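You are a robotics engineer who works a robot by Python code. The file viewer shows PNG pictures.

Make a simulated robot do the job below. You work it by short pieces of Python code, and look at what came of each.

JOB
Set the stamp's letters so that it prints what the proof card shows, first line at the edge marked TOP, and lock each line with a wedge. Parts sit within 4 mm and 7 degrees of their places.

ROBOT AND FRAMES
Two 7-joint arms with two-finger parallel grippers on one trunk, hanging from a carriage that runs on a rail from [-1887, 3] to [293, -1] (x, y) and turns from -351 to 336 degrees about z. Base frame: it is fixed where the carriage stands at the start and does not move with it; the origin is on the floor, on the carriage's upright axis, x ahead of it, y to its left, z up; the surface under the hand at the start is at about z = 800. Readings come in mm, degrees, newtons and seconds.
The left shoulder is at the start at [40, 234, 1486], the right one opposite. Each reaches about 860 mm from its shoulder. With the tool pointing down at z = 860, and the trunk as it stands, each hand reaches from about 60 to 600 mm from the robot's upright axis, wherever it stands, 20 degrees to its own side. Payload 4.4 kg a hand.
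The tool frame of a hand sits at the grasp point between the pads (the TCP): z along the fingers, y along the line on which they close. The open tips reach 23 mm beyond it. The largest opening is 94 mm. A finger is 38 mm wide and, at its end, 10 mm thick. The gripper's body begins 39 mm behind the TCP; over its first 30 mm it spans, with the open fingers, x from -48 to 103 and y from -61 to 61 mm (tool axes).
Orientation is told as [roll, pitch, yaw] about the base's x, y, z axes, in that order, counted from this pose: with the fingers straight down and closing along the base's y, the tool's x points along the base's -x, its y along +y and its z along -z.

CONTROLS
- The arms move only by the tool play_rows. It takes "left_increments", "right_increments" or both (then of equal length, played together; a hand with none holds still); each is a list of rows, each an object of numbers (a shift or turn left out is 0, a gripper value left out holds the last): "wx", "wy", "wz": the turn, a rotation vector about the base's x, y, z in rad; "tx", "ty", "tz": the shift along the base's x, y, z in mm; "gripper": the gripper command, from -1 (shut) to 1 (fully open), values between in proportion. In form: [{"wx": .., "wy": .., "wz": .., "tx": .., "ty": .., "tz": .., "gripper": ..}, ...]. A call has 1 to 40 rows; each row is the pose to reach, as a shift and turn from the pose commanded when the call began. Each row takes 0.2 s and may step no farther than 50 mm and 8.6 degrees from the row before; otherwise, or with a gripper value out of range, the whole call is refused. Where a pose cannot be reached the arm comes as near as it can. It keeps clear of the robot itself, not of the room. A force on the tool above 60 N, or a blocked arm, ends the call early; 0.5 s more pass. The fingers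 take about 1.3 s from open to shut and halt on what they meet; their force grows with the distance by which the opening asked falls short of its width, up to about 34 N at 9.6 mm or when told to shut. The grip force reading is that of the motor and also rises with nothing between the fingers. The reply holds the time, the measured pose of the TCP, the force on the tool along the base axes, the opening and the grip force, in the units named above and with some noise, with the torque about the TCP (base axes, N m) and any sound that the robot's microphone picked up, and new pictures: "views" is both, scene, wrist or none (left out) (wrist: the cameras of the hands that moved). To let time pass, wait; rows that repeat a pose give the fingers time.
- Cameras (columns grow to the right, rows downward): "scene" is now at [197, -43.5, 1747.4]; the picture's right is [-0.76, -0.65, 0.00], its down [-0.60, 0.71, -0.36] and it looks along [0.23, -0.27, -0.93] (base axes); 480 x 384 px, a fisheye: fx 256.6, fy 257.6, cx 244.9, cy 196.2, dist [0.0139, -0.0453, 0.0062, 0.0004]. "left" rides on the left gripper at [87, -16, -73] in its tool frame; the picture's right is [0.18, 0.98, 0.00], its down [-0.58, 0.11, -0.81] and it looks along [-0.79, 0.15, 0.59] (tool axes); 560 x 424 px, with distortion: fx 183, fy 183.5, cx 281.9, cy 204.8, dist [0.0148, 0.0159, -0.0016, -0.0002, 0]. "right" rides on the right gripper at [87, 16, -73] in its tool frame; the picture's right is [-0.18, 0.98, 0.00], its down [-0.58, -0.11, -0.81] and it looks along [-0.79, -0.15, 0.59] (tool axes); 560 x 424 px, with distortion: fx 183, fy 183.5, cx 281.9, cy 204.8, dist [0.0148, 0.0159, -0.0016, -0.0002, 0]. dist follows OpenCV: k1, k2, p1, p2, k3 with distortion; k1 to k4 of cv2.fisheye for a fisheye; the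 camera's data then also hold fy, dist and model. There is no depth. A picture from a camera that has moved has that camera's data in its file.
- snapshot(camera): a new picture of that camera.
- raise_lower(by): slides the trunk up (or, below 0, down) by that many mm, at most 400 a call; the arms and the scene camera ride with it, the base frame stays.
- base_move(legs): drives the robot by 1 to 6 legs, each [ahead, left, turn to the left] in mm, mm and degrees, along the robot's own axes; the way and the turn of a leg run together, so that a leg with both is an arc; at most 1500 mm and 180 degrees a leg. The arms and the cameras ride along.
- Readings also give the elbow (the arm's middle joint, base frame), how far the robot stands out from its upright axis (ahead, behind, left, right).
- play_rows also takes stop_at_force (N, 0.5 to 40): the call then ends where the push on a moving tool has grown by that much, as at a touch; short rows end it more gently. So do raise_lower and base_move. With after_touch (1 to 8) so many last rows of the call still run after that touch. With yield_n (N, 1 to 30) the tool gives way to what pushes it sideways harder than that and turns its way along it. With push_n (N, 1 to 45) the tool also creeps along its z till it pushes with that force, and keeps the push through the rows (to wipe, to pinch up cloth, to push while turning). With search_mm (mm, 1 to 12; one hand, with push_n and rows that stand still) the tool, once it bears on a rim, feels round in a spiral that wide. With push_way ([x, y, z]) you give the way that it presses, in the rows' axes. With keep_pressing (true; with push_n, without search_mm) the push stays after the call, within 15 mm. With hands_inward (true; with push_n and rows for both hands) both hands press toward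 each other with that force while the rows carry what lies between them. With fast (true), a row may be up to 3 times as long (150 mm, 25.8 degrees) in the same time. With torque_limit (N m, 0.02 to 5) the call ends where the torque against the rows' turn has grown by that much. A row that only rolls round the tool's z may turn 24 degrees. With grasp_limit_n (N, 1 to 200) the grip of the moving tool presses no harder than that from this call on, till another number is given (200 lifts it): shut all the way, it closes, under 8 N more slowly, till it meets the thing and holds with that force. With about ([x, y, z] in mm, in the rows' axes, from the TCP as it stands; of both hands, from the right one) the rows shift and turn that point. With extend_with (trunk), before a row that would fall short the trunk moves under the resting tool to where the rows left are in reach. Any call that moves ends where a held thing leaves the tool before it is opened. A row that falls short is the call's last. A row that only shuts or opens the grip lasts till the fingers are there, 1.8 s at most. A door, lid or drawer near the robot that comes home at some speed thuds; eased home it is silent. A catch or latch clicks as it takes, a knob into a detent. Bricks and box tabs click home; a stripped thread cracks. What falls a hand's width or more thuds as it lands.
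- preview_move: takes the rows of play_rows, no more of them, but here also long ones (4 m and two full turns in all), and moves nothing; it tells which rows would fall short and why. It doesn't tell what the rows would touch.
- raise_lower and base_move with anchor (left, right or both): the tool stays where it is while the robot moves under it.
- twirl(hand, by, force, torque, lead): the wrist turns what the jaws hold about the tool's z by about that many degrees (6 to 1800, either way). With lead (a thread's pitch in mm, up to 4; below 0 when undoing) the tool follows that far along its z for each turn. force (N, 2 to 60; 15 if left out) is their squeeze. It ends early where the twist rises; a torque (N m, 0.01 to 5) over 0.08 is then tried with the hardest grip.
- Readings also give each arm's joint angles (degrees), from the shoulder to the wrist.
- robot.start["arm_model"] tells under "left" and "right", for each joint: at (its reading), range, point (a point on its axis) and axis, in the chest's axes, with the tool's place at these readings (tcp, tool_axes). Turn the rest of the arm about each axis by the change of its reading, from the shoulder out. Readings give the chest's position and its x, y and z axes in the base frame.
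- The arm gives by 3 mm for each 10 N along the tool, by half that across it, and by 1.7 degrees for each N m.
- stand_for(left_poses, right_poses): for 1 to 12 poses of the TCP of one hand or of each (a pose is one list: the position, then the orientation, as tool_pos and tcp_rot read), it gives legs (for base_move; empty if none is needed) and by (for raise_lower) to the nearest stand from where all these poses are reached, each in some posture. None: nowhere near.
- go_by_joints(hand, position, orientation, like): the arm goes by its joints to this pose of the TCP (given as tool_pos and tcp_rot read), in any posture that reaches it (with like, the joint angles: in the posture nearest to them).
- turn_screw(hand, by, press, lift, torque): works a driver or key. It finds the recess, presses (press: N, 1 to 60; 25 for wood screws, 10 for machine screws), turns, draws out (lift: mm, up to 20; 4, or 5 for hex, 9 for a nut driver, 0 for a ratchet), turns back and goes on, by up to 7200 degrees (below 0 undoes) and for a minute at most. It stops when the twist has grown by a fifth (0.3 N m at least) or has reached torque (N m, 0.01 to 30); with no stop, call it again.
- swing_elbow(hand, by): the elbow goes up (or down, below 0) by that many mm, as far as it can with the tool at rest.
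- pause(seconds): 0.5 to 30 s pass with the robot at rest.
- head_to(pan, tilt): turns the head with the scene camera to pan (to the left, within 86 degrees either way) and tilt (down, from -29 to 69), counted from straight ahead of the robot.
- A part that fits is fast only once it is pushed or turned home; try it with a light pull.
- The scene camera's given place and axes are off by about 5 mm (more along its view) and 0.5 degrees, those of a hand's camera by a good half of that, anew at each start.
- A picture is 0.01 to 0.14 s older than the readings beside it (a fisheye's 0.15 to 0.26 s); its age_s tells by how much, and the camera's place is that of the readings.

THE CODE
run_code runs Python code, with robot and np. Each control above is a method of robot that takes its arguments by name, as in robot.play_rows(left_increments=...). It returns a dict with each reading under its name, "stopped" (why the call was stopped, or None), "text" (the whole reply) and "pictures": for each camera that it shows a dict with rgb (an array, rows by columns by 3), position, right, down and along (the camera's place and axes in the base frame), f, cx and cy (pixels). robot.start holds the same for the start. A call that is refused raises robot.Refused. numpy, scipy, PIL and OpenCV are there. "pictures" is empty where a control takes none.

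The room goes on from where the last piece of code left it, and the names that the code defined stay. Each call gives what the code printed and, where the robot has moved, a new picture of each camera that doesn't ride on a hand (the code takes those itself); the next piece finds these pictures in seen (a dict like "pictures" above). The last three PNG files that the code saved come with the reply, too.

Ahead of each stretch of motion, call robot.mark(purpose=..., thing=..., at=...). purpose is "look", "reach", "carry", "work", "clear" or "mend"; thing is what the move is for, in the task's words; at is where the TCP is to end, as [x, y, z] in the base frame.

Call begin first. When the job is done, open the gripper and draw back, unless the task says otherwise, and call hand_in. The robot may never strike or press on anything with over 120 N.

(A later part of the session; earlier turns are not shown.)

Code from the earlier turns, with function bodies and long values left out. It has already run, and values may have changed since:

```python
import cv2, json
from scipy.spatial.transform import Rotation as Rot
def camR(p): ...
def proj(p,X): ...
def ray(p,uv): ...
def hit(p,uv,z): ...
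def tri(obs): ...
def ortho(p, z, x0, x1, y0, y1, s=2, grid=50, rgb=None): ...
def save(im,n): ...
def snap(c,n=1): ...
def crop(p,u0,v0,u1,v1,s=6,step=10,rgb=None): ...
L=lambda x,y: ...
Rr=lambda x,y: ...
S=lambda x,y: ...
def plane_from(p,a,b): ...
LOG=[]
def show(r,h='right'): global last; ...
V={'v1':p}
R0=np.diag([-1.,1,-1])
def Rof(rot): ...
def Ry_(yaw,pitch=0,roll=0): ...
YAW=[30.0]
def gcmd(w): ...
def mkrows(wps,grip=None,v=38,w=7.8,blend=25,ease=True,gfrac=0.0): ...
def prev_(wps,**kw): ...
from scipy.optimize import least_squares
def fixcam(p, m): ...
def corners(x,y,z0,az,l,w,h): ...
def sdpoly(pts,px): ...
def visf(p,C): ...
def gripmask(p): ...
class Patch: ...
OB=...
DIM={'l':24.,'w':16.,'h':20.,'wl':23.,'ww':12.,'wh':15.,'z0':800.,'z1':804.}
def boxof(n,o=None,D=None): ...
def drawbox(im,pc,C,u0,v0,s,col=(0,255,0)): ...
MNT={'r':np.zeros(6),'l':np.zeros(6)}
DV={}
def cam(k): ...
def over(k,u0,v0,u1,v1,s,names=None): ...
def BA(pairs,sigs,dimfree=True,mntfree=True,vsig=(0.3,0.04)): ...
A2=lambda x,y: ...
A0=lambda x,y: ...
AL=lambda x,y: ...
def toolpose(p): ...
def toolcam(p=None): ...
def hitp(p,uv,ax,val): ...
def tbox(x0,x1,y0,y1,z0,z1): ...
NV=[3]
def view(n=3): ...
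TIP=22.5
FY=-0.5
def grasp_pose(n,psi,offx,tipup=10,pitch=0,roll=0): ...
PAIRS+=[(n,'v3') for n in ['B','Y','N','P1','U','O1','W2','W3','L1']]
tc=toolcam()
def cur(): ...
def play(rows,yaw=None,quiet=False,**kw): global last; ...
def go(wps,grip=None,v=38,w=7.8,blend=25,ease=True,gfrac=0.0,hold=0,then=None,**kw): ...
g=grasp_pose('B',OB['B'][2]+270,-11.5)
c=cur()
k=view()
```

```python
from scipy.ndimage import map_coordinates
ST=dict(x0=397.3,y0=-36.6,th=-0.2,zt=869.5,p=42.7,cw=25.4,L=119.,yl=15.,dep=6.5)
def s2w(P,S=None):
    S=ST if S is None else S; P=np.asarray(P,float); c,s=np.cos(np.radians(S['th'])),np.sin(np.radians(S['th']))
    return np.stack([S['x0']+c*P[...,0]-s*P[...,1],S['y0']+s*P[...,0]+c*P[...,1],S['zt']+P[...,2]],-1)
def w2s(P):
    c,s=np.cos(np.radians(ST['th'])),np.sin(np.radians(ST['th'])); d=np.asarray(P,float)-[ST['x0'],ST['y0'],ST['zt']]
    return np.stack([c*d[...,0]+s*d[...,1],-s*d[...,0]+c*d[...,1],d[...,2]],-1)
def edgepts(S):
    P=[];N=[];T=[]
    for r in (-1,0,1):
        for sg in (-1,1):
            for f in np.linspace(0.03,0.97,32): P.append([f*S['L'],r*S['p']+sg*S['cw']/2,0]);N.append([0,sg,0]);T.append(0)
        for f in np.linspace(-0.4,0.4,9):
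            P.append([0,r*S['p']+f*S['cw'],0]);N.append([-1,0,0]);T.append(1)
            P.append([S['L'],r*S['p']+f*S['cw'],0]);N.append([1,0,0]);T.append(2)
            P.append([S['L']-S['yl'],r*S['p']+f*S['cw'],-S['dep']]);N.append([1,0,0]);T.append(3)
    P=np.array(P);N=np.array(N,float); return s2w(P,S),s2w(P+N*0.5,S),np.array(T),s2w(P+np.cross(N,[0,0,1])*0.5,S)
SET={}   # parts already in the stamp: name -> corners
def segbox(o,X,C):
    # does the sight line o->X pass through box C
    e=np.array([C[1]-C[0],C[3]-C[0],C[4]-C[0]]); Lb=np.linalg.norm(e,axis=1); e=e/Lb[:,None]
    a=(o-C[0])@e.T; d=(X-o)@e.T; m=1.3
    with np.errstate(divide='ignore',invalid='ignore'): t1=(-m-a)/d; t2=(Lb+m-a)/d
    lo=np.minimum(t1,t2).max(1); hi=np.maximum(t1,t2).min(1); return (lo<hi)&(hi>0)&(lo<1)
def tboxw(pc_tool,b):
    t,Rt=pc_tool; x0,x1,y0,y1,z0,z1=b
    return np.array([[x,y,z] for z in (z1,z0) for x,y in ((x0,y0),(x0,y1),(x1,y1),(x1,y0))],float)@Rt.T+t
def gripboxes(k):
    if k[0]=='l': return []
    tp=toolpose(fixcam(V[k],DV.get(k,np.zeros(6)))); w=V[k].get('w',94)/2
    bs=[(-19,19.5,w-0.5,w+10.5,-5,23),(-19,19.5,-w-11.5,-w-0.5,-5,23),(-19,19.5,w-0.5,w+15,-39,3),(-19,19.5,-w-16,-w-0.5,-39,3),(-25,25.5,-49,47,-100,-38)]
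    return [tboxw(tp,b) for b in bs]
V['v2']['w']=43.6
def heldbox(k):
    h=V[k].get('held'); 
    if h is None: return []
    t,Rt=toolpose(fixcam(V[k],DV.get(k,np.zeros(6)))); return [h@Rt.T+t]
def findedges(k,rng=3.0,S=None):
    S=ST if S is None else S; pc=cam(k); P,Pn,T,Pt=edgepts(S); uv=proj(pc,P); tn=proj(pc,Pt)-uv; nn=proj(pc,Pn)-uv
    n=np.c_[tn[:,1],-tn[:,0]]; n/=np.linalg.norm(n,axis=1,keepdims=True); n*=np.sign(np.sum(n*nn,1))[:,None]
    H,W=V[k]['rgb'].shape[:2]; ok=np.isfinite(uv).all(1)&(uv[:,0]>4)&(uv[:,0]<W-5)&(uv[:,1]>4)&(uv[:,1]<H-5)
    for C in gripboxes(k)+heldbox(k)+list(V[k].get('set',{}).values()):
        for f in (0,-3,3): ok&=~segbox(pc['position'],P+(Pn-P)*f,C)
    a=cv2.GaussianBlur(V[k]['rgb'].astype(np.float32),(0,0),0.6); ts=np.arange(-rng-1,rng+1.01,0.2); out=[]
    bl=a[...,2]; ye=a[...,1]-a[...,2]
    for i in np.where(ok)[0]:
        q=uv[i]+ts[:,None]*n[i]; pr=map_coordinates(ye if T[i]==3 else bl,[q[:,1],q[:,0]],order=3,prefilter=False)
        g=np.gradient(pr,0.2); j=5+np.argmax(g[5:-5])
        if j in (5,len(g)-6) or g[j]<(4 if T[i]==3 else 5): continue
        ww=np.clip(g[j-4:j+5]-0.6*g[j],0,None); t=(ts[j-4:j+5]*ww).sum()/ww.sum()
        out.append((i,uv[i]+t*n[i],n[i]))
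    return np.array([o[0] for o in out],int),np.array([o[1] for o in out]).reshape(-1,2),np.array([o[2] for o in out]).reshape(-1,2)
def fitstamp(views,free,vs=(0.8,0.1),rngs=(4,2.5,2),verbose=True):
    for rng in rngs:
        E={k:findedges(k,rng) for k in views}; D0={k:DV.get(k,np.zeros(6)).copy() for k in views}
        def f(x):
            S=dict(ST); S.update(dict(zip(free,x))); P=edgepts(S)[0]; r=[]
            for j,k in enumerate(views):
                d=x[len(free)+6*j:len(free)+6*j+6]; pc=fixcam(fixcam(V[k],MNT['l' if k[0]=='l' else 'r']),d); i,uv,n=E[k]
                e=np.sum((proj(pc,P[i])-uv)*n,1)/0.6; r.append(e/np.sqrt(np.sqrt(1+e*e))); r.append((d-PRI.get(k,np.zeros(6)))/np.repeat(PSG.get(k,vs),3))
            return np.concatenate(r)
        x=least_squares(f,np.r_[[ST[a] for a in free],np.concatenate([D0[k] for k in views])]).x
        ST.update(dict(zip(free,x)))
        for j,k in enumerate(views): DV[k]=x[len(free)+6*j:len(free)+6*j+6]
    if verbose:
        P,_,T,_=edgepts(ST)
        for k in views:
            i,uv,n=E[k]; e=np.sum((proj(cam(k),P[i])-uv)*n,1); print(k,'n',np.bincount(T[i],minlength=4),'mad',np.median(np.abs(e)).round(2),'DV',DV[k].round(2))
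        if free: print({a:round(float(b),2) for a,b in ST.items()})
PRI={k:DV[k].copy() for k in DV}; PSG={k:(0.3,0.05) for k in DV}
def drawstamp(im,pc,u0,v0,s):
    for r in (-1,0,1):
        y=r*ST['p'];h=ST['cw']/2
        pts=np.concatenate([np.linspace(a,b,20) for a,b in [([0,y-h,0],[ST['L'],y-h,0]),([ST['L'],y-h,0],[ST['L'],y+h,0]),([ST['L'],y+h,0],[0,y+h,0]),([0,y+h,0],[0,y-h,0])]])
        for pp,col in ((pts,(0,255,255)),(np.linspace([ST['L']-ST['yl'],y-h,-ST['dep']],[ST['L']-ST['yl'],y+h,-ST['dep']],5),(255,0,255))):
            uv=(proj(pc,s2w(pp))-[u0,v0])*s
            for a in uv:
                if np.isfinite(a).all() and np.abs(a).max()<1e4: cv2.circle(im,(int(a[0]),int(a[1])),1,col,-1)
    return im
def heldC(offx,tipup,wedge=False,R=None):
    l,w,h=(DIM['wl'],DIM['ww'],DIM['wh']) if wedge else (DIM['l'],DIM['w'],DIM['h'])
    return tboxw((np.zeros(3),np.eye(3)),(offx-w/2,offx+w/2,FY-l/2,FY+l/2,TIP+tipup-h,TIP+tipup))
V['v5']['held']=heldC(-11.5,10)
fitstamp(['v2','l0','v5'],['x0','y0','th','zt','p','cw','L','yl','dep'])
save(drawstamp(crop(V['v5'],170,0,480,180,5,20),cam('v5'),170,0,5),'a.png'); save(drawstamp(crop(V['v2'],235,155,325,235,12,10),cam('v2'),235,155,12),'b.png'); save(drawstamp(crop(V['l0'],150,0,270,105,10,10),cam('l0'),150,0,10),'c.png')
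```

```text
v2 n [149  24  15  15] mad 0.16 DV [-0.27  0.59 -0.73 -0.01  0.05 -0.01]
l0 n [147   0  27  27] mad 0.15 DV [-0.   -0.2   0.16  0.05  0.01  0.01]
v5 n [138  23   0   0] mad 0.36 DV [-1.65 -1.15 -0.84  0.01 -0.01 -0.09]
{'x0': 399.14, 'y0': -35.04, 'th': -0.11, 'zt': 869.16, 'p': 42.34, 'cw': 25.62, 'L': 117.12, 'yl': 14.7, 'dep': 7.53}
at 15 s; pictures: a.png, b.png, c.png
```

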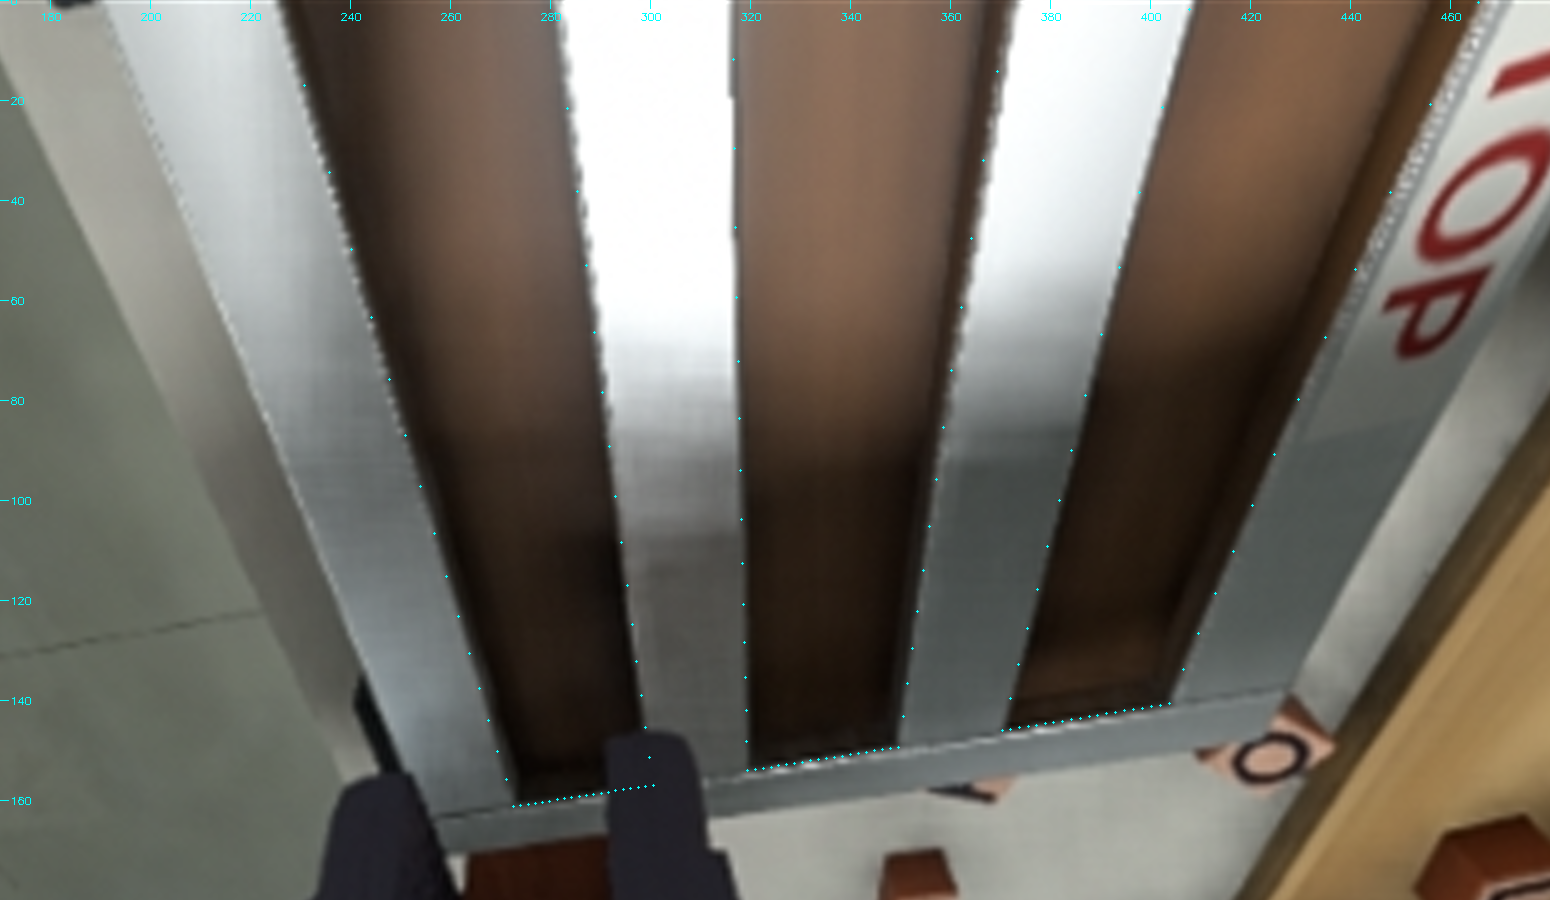

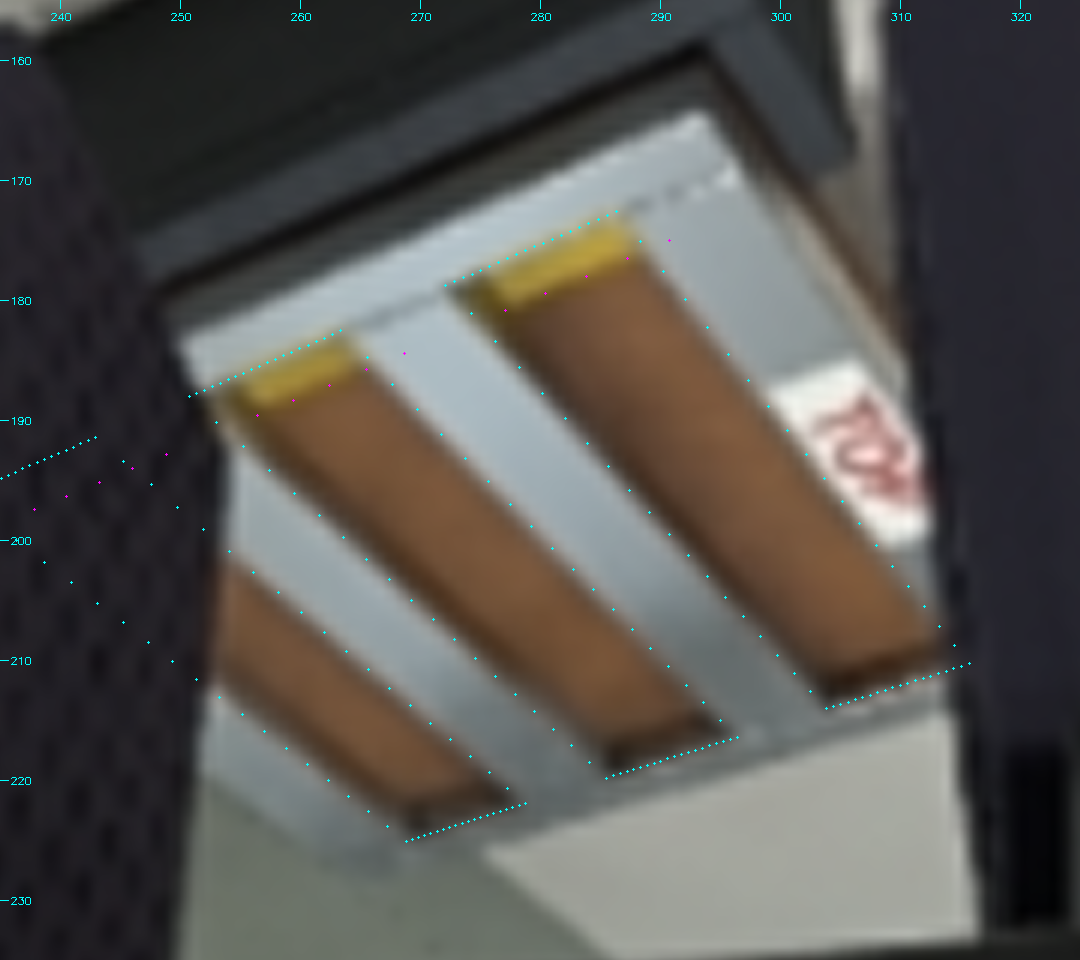

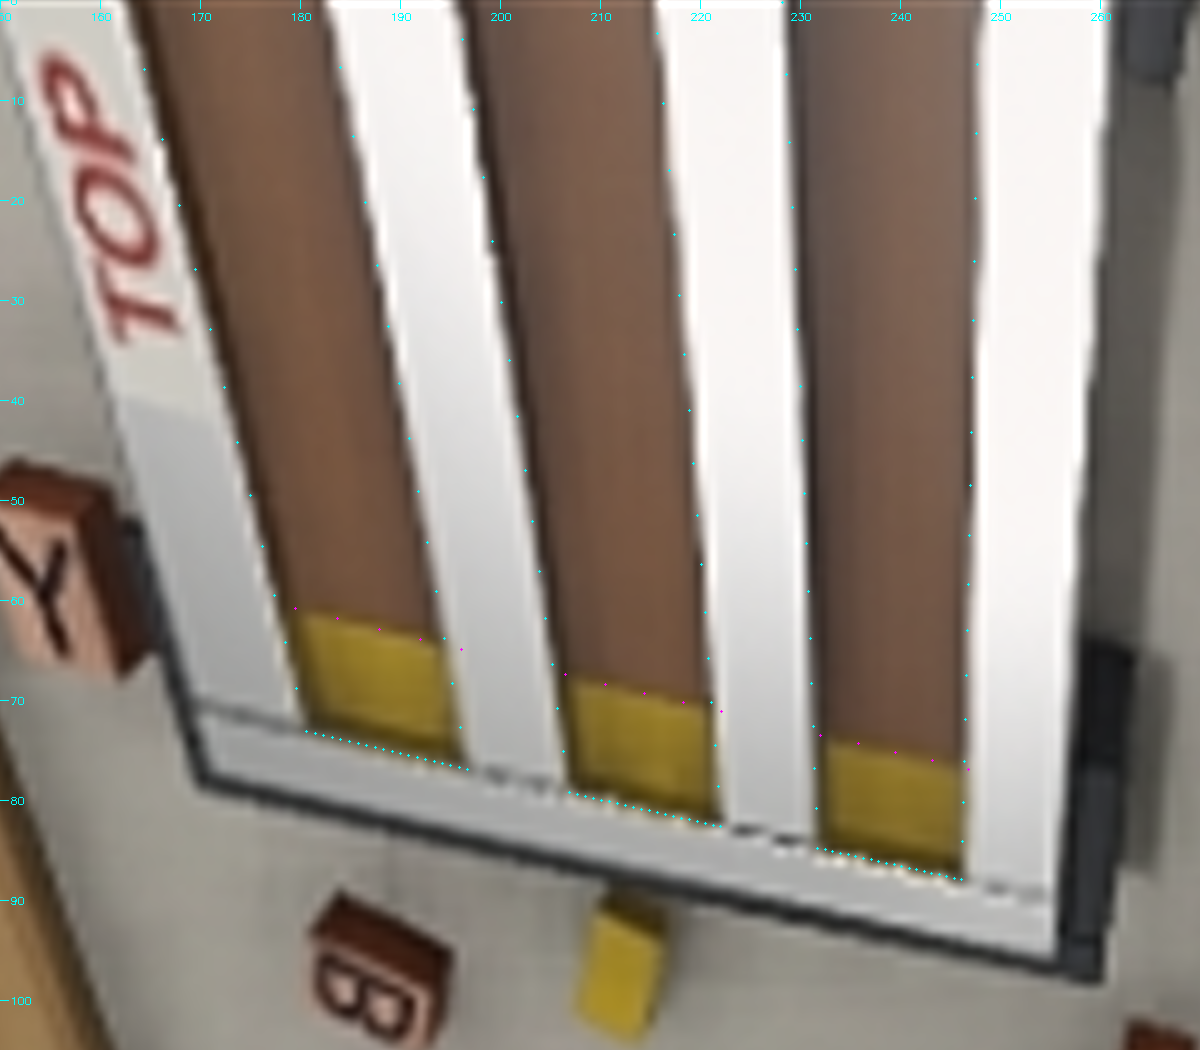

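```python
def fit_held(k,offx,tipup,wedge=False,Rh=np.eye(3),verbose=True):
    # near side face of the held part: bottom, top and left edges
    tc=toolcam(V[k]); a=cv2.GaussianBlur(V[k]['rgb'].astype(np.float32),(0,0),0.5)
    l,w,h=(DIM['wl'],DIM['ww'],DIM['wh']) if wedge else (DIM['l'],DIM['w'],DIM['h'])
    ch=np.log((a[...,0]+a[...,1]+16)/(2*a[...,2]+16)) if wedge else np.log((a[...,0]+6)/(a[...,1]+6))
    lum=np.log(a[...,1]+6); res={}
    def pt(x,y,z): return np.array([offx,FY,TIP])+Rh@np.array([x+w/2,y,z])
    for nm,z,sg in (('bot',tipup,1),('top',tipup-h,-1)):
        ts=np.arange(-3.5,3.51,0.1); pr=np.zeros(len(ts))
        for y in np.linspace(-8,5,14):
            uv=proj(tc,np.array([pt(t,y,z) for t in ts])); src=(-lum if nm=='top' else ch)
            pr+=map_coordinates(src,[uv[:,1],uv[:,0]],order=1)/14
        g=-sg*np.gradient(pr,0.1); j=4+np.argmax(g[4:-4]); lo,hi=max(j-8,0),min(j+9,len(g)); ww=np.clip(g[lo:hi]-0.5*g[j],0,None); res[nm]=((ts[lo:hi]*ww).sum()/max(ww.sum(),1e-9),g[j])
    ts=np.arange(-3,3.01,0.1); pr=np.zeros(len(ts))
    for z in np.linspace(tipup-h+3,tipup-2,10):
        uv=proj(tc,np.array([pt(0,-l/2+t,z) for t in ts])); pr+=map_coordinates(ch,[uv[:,1],uv[:,0]],order=1)/10
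    g=np.gradient(pr,0.1); j=4+np.argmax(g[4:-4]); lo,hi=max(j-8,0),min(j+9,len(g)); ww=np.clip(g[lo:hi]-0.5*g[j],0,None); res['left']=((ts[lo:hi]*ww).sum()/max(ww.sum(),1e-9),g[j])
    if verbose: print('held',{n:np.round(v,2).tolist() for n,v in res.items()})
    return res
fit_held('v4',-11.5,10); fit_held('v5',-11.5,10)
ROW={1:-1,2:0,3:1}
def slotx(i): return 8.7+16.85*i
def place_pose(xs,row,psi,offx,tipup,up=0,pitch=0,roll=0,dy=0):
    R=Ry_(psi+ST['th'],pitch,roll); P=s2w([xs,ROW[row]*ST['p']+dy,-ST['dep']+tipup+up])
    return np.r_[P-R@np.array([offx,FY,TIP]),psi+ST['th'],pitch,roll]
print(cur().round(2),place_pose(slotx(0),3,180,-11.5,10).round(2))
```

```text
held {'bot': [-0.89, 0.22], 'top': [-0.56, 0.27], 'left': [-0.12, 0.29]}
held {'bot': [-1.46, 0.27], 'top': [-0.5, 0.31], 'left': [0.12, 0.25]}
[419.86   9.89 930.58 179.95  -0.07  -0.35] [419.42   6.76 894.13 179.89   0.     0.  ]
at 15 s; pictures: none, as the robot has not moved
```

```python
offx=-12.0
tgt=place_pose(slotx(0)+1.0,3,180,offx,10,up=10.5)
r=go([tgt],v=15); raw=cur()
k=view(); V[k]['held']=heldC(offx,10); fitstamp([k],[],vs=(1.2,0.1)); print('raw',raw.round(2),'\nvis',cur().round(2),'\ntgt',tgt.round(2)); fit_held(k,offx,10)
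im=drawstamp(crop(V[k],200,100,400,240,8,10),cam(k),200,100,8); drawbox(im,cam(k),heldbox(k)[0],200,100,8); save(im,'a.png')
```

```text
t 16.1 stop None | pos [420.3, 7.5, 903.6] rot [0.4, 0.2, 179.9] F [0.5, 0.5, -0.7] w 23.1 g 18.3
   q [19.7, 40.9, -60.3, 122.2, 36.7, -94.3, -84.8] elbow [429.2, -318.2, 1066.5] out [495.0, 94.0, 406.0, 537.0] []
v6 n [124  16   0   0] mad 0.34 DV [-0.23 -0.74  0.1  -0.06  0.06 -0.03]
raw [420.89   6.24 904.4  179.87   0.28   0.28] 
vis [421.2    6.29 903.83 179.93   0.22   0.29] 
tgt [420.92   6.75 904.63 179.89   0.     0.  ]
held {'bot': [0.86, 0.1], 'top': [-0.04, 0.27], 'left': [-0.06, 0.25]}
at 16 s; pictures: scene, a.png
```

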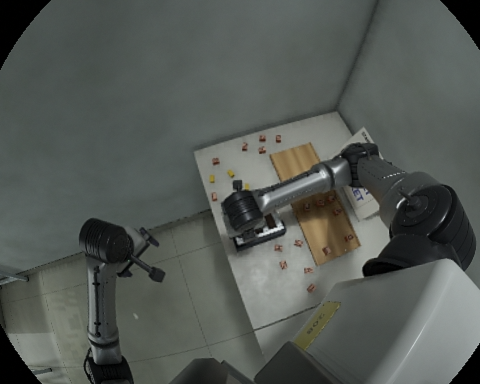

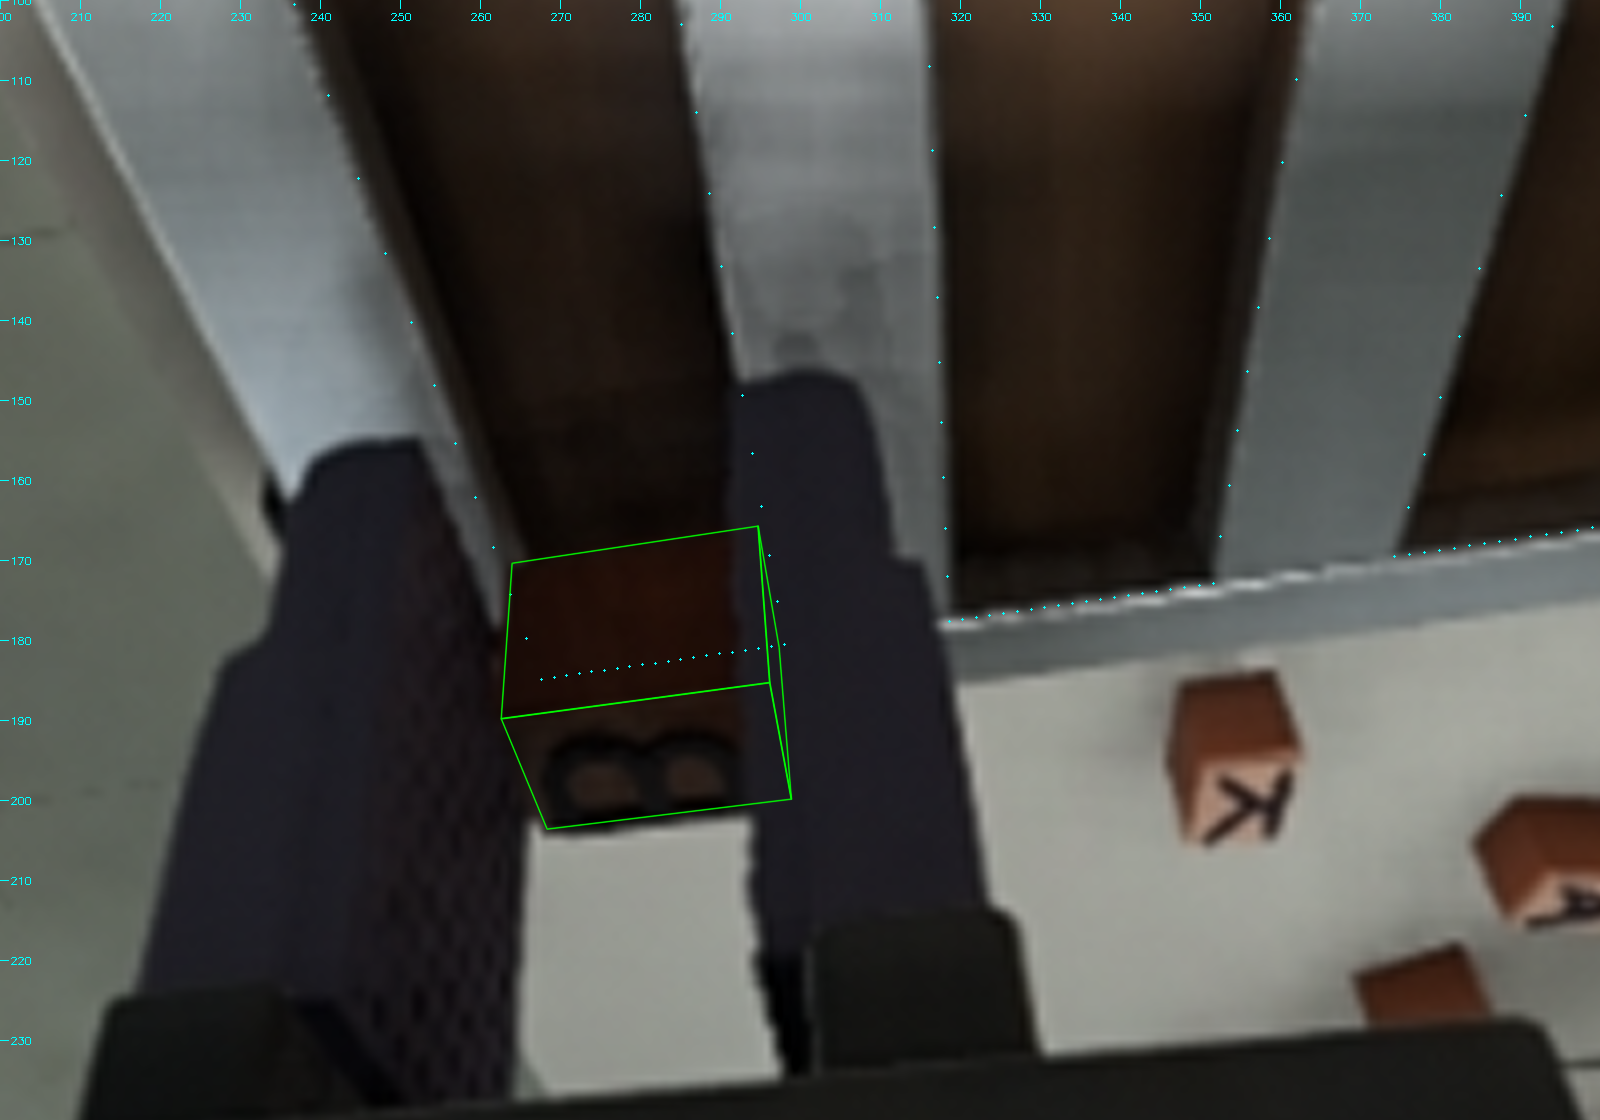

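```python
w1=place_pose(slotx(0)+1.0,3,180,offx,10,up=5.5); w2=place_pose(slotx(0),3,180,offx,10,up=1); w3=place_pose(slotx(0),3,180,offx,10,up=-2)
r=go([w1,w2,w3],v=2.2,blend=1,ease=False,stop_at_force=3); raw=cur()
k=view(); V[k]['held']=heldC(offx,10); fitstamp([k],[],vs=(1.2,0.1)); print('raw',raw.round(2),'\nvis',cur().round(2),'\ntgt',w2.round(2)); fit_held(k,offx,10)
im=drawstamp(crop(V[k],200,100,400,240,6,10),cam(k),200,100,6); drawbox(im,cam(k),heldbox(k)[0],200,100,6); save(im,'a.png')
```

```text
t 18.1 stop stopped in row 6 (right hand): the force on the tool changed by as much as was asked; the commanded pose now lies on the row's line, as far along as the tool got | pos [420.0, 7.3, 893.2] rot [0.2, -0.3, 179.9] F [0.9, -0.7, 0.3] w 23.1 g 19.0
   q [19.2, 40.7, -60.7, 120.9, 36.3, -92.8, -85.3] elbow [426.3, -316.5, 1068.5] out [495.0, 94.0, 406.0, 536.0] []
   NOTE ["stopped in row 6 (right hand): the force on the tool changed by as much as was asked; the commanded pose now lies on the row's line, as far along as the tool got"]
v7 n [116  16   0   0] mad 0.24 DV [-0.82 -1.27  0.41 -0.03  0.03 -0.07]
raw [419.48   5.85 895.57 179.92  -0.27   0.14] 
vis [420.     6.53 894.34 179.98  -0.29   0.1 ] 
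tgt [419.92   6.75 895.13 179.89   0.     0.  ]
held {'bot': [-1.28, 0.09], 'top': [-0.03, 0.27], 'left': [-0.25, 0.21]}
at 18 s; pictures: scene, a.png
```

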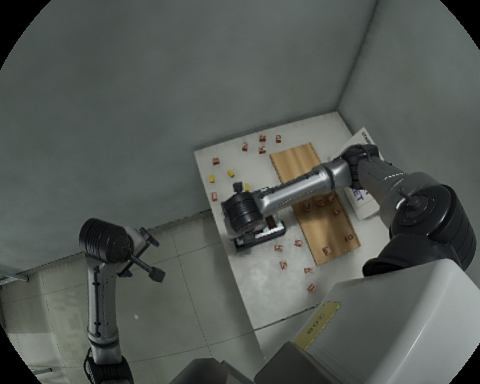

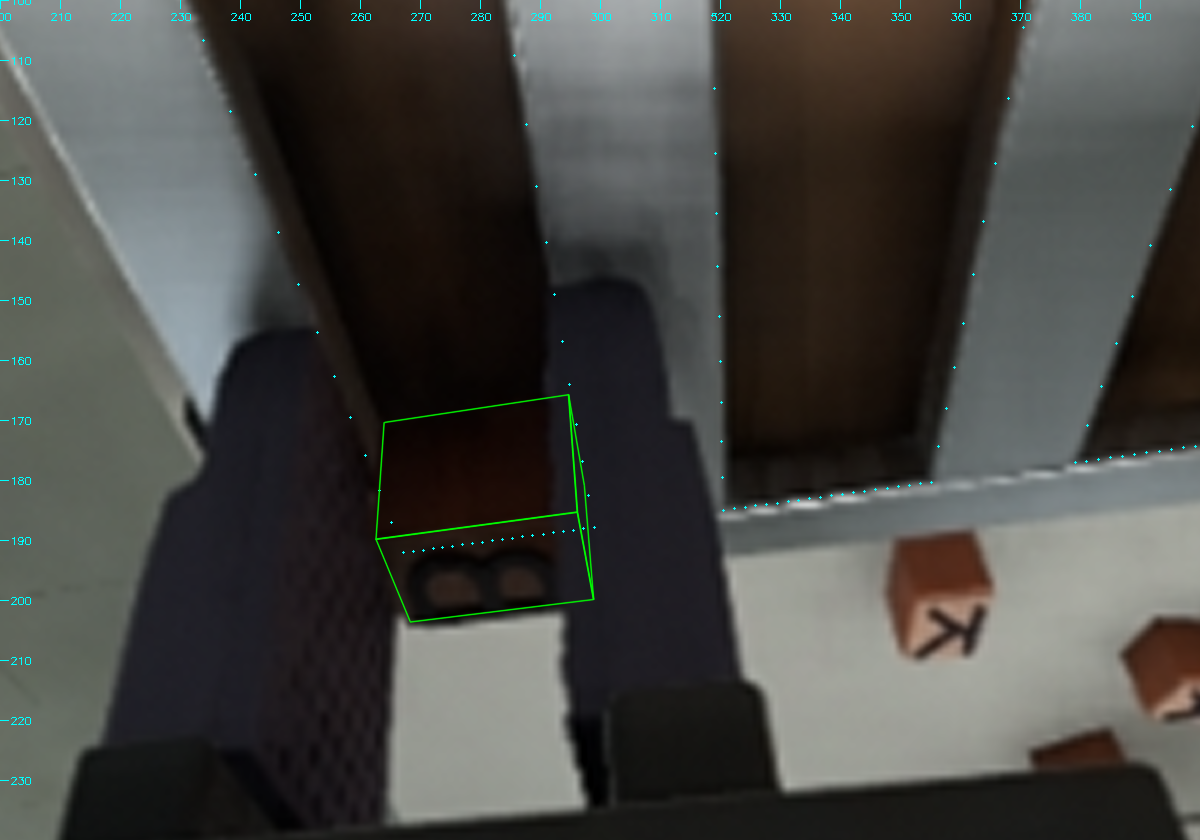

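```python
save(ortho(cam('v5'),818,170,400,-260,-40,5,20),'a.png')
S2=snap('scene',12); save(ortho(S2,818,170,400,-260,-40,5,20),'b.png'); save(ortho(cam('v3'),828,250,560,-390,-120,4,20),'c.png')
```

```text
at 18 s; pictures: a.png, b.png, c.png
```

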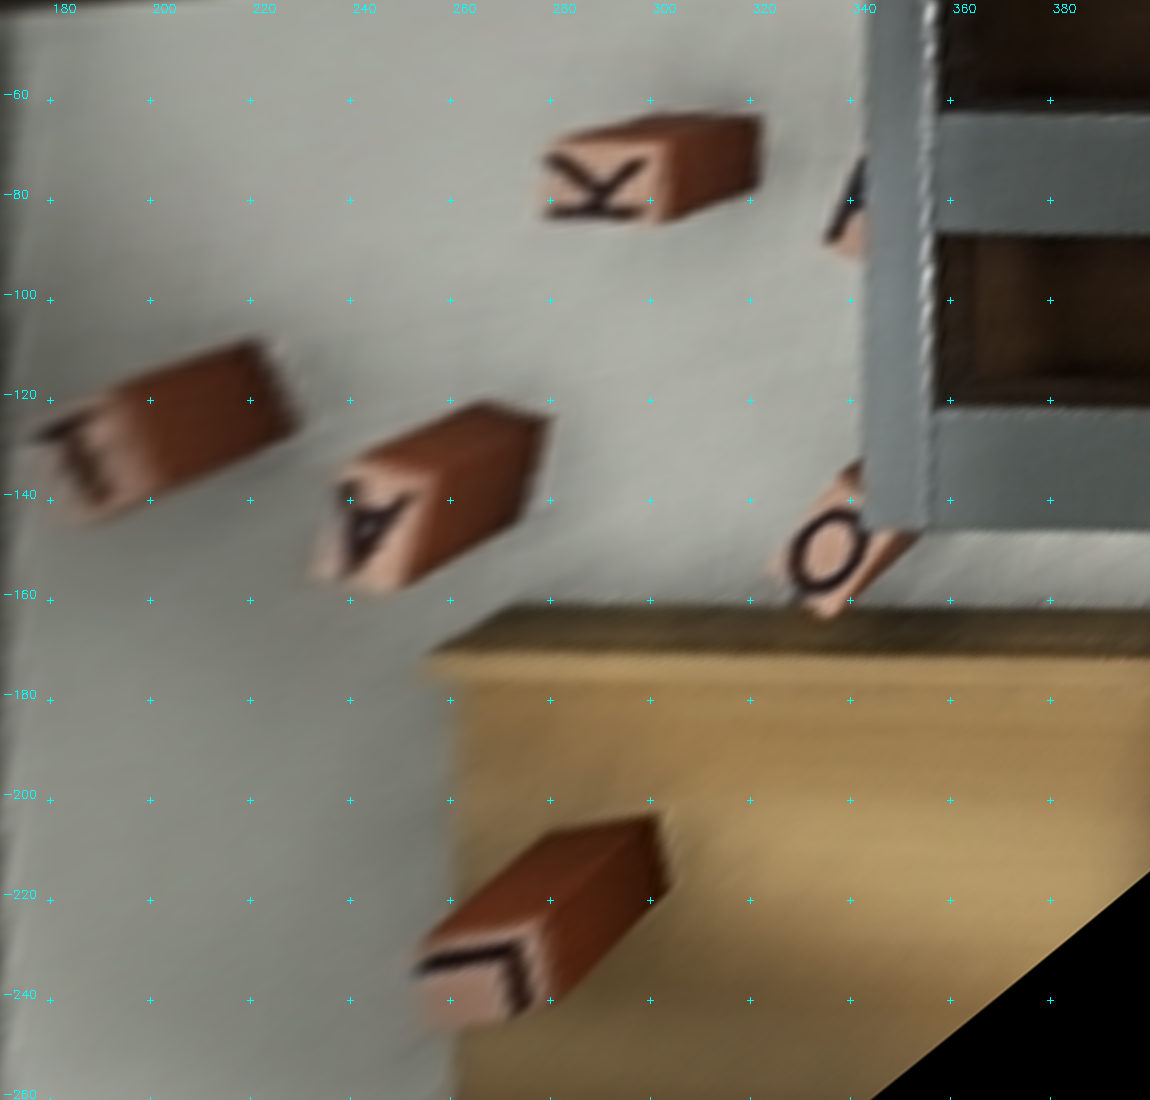

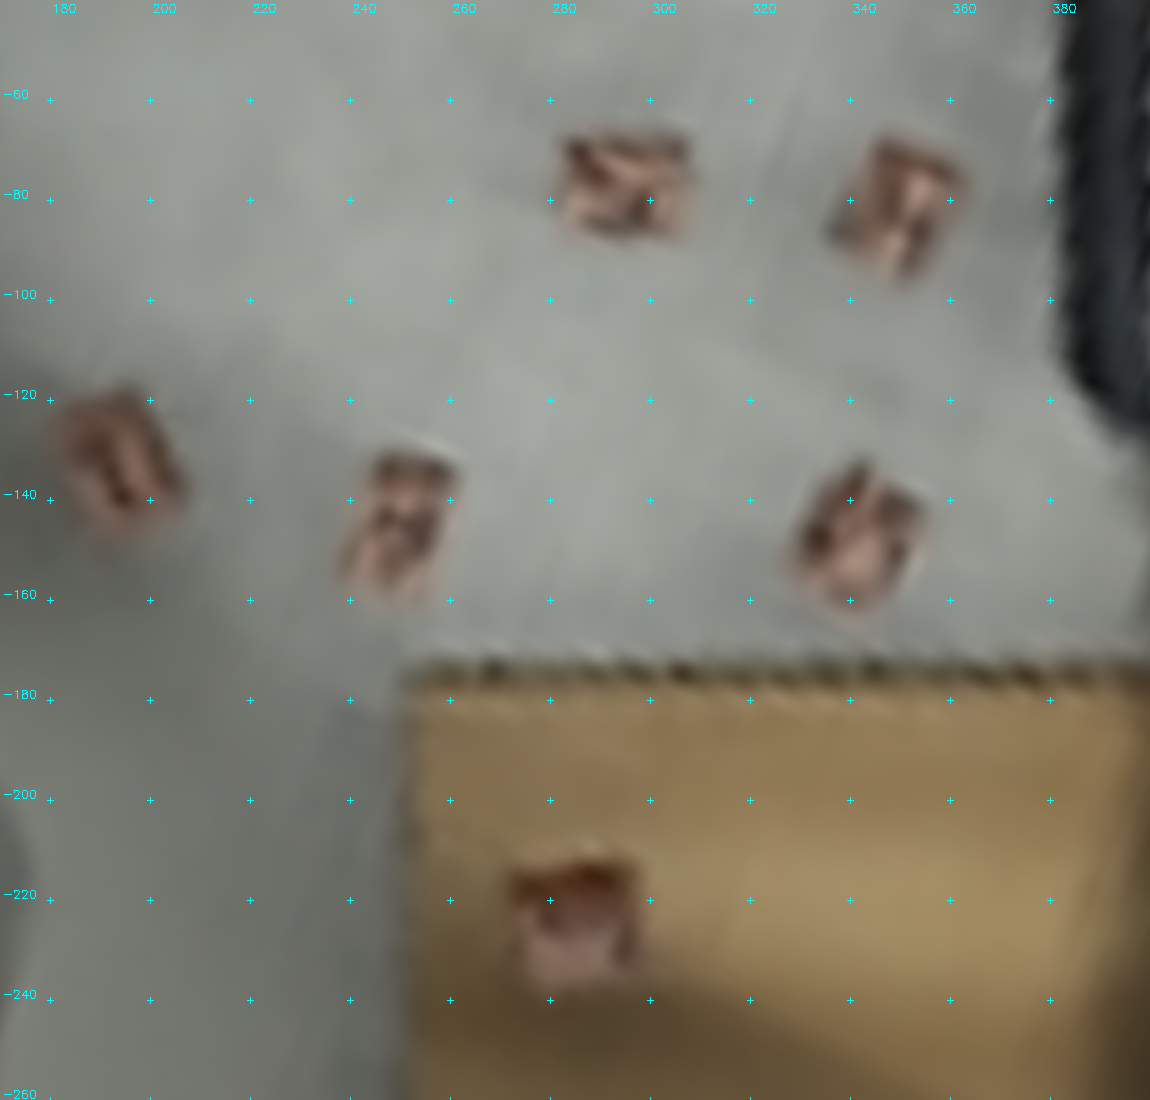

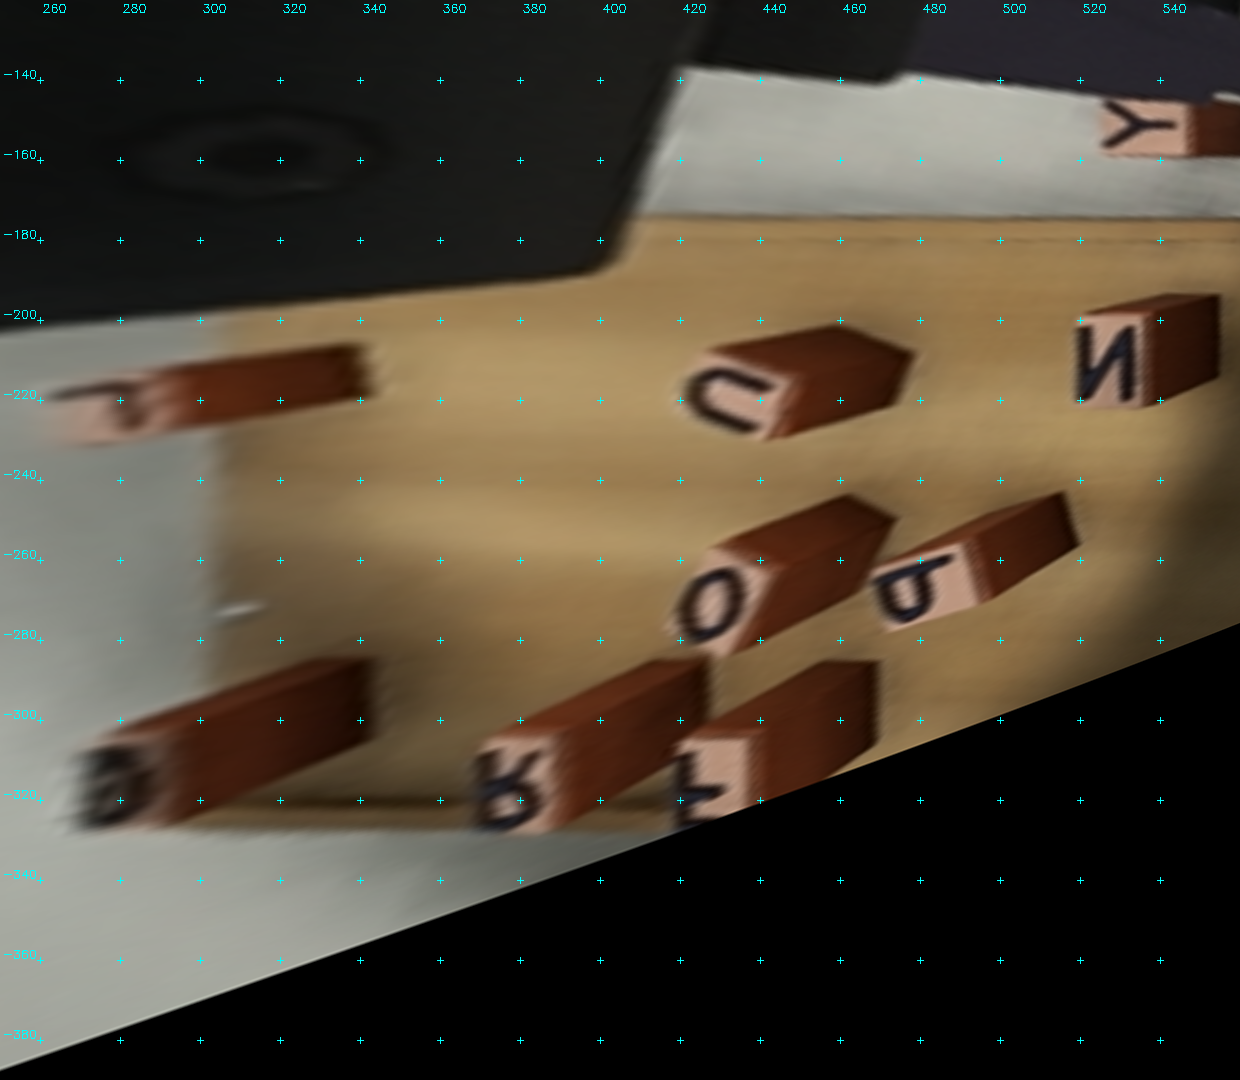

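```python
OB.update({'K':[291,-76,0,0],'A':[246,-145,-105,0],'T':[191,-132,118,0],'O2':[338,-148,58,0],'H':[347,-81,68,0],'L2':[280,-224,187,1]})
def fitobj(n,ks,sigs=(1.5,1.0,0.7,0.7),mask=None,zfree=False):
    o=list(OB[n])
    for sig in sigs:
        pt=[(k,cam(k),Patch(V[k],cam(k),boxof(n,o),band=max(3,2.2*sig),glyph=n[0]!='W',mask=geomask(k))) for k in ks]; pt=[t for t in pt if t[2].ok]
        if not pt: print('not seen',n); return None
        for it in range(4):
            f=lambda o,u=False:np.concatenate([pa.res(pc,boxof(n,o),sig,u) for k,pc,pa in pt])
            f(o,True); r0=f(o); J=np.array([(f([o[j]+0.02*(j==i) for j in range(3)]+[o[3]])-r0)/0.02 for i in range(3)]).T
            d=np.linalg.solve(J.T@J+0.05*np.eye(3),J.T@r0); o[:3]=list(np.array(o[:3])-np.clip(d*1.3,[-2,-2,-5],[2,2,5]))
    d=np.array(o[:3])-OB[n][:3]; OB[n]=o; print(n,np.round(o[:3],1),'moved',d.round(1),'rms',np.sqrt(np.mean(r0**2)).round(2)); return d
def geomask(k):
    if '_geo' not in V[k]:
        m=np.zeros(V[k]['rgb'].shape[:2],np.uint8); pc=cam(k)
        for C in gripboxes(k)+heldbox(k):
            if len(C) and (C@camR(pc)[2]-pc['position']@camR(pc)[2]).min()>5:
                uv=proj(pc,C)
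                if np.isfinite(uv).all(): cv2.fillConvexPoly(m,cv2.convexHull(np.clip(uv,-2000,2000).round().astype(np.int32)),1)
        cv2.fillConvexPoly(m,np.array([[153,245],[394,225],[440,330],[440,424],[100,424],[100,330]],np.int32),1)
        V[k]['_geo']=cv2.dilate(m,np.ones((3,3),np.uint8))>0
    return V[k]['_geo']
for n in ['K','A','T']: fitobj(n,['v5','v6'])
fitobj('L2',['v2','v5','v6'])
save(over('v5',330,125,510,235,8),'a.png')
# rim of the tray
for k,uvs in [('v5',[(60+1276/3.6,672/3.6),(60+1283/3.6,690/3.6),(60+1600/3.6,160/3.6)]),('v0',[(280+648/6,673/6),(280+862/6,0)]),('l0',[(90+458/6,758/6),(90+466/6,738/6),(90+170/6,0),(90+185/6,0)])]:
    for uv in uvs: print(k,np.round(uv,1),[hit(cam(k),uv,z)[0,:2].round(1).tolist() for z in (798.7,811,814)])
AM=robot.start['arm_model']['right']; Q0=np.array(AM['at']); RNG=np.array(AM['range']); PT=np.array(AM['point']); AX=np.array(AM['axis']); AX/=np.linalg.norm(AX,axis=1,keepdims=True)
def fk(q,ch=None):
    ch=(np.array(last['chest position']),np.array(last['chest axes']).T) if ch is None else ch
    R=ch[1].copy(); t=ch[0].copy(); ps=[];ax=[]
    for i in range(7):
        ps.append(R@PT[i]+t); ax.append(R@AX[i]); Ri=Rot.from_rotvec(AX[i]*np.radians(q[i]-Q0[i])).as_matrix(); t=t+R@(PT[i]-Ri@PT[i]); R=R@Ri
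    p=R@np.array(AM['tcp'])+t; ps=np.array(ps);ax=np.array(ax)
    return p,R@np.array(AM['tool_axes']).T,ps,np.r_[np.cross(ax,p-ps).T/1000,ax.T]
def track(q,poses,ch=None,qref=None,gain=0,W=None):
    q=np.array(q,float); out=[]; W=np.ones(7) if W is None else W
    for P in poses:
        for it in range(4):
            p,R,ps,J=fk(q,ch); e=np.r_[(P[:3]-p)/1000,Rot.from_matrix(Ry_(*P[3:])@R.T).as_rotvec()]
            Jw=J/W; pinv=(Jw.T@np.linalg.inv(Jw@Jw.T+1e-6*np.eye(6)))/W[:,None]; q=q+np.degrees(pinv@e)
            if qref is not None: q=q+gain*(np.eye(7)-pinv@J)@(qref-q)
        out.append(q.copy())
    return np.array(out)
qa=[23.1,38.2,-9.0,100.5,43.5,-115.1,15.0]
seq=[([687,-108.5,1040,30,0,0],qa),([611,-135,1000,160,0,0],[22.9,65.0,-39.4,113.6,63.4,-86.8,-92.5]),([598,-116,885,162,0,0],[18.8,55.6,-46.0,102.6,52.2,-77.7,-95.5]),([598,-115,831,162,0,0],[17.8,51.1,-48.2,94.2,49.3,-72.4,-98.4]),([419,9,930,180,0,0],[20.9,40.9,-58.9,125.7,39.0,-97.6,-83.5]),([420,7,894,180,0,0],[19.2,40.7,-60.7,120.9,36.3,-92.8,-85.3])]
for (a,q1),(b,q2) in zip(seq,seq[1:]):
    qq=track(q1,np.linspace(np.array(a,float),np.array(b,float),20))[-1]; J=fk(q2)[3]; nv=np.linalg.svd(J)[2][-1]; nv*=np.sign(nv[1])
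    print('pred',qq.round(1),'obs',q2,'null',nv.round(2),'d',((np.array(q2)-qq)@nv).round(1))
```

```text
K [291.4 -76.4  -1.2] moved [ 0.4 -0.4 -1.2] rms 0.32
A [ 245.6 -144.8 -105.7] moved [-0.4  0.2 -0.7] rms 0.33
T [ 189.4 -131.5  113.9] moved [-1.6  0.5 -4.1] rms 0.31
L2 [ 281.5 -221.5  189.8] moved [1.5 2.5 2.8] rms 0.33
v5 [414.4 186.7] [[244.8, -179.6], [260.7, -169.2], [264.6, -166.7]]
v5 [416.4 191.7] [[230.4, -187.6], [247.3, -176.7], [251.4, -174.0]]
v5 [504.4  44.4] [[420.0, -179.3], [425.3, -169.0], [426.6, -166.4]]
v0 [388.  112.2] [[674.5, -172.5], [666.9, -178.3], [665.1, -179.8]]
v0 [423.7   0. ] [[498.1, -170.5], [495.4, -176.4], [494.7, -177.8]]
l0 [166.3 126.3] [[674.4, -183.6], [665.6, -176.9], [663.5, -175.3]]
l0 [167.7 123. ] [[664.2, -177.5], [655.7, -171.0], [653.7, -169.4]]
l0 [118.3   0. ] [[467.3, -184.3], [464.3, -177.6], [463.6, -176.0]]
l0 [120.8   0. ] [[466.3, -180.6], [463.4, -174.0], [462.6, -172.4]]
pred [ 15.8  60.  -28.2 113.7  59.8 -93.  -95.5] obs [22.9, 65.0, -39.4, 113.6, 63.4, -86.8, -92.5] null [ 0.5   0.26 -0.71 -0.    0.19  0.33  0.17] d 16.1
pred [ 18.7  55.5 -45.7 102.5  52.5 -77.8 -96.1] obs [18.8, 55.6, -46.0, 102.6, 52.2, -77.7, -95.5] null [ 0.46  0.25 -0.71 -0.    0.22  0.32  0.26] d 0.4
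pred [ 17.6  51.3 -48.   94.3  49.4 -72.3 -98.8] obs [17.8, 51.1, -48.2, 94.2, 49.3, -72.4, -98.4] null [ 0.43  0.24 -0.72 -0.    0.25  0.31  0.28] d 0.3
pred [ 20.5  40.7 -58.3 125.8  38.7 -98.3 -83.9] obs [20.9, 40.9, -58.9, 125.7, 39.0, -97.6, -83.5] null [ 0.5   0.23 -0.62 -0.    0.24  0.31  0.39] d 1.1
pred [ 19.1  40.6 -60.5 121.   36.1 -92.8 -85.5] obs [19.2, 40.7, -60.7, 120.9, 36.3, -92.8, -85.3] null [ 0.5   0.21 -0.64 -0.    0.23  0.29  0.4 ] d 0.3
at 18 s; pictures: a.png
```

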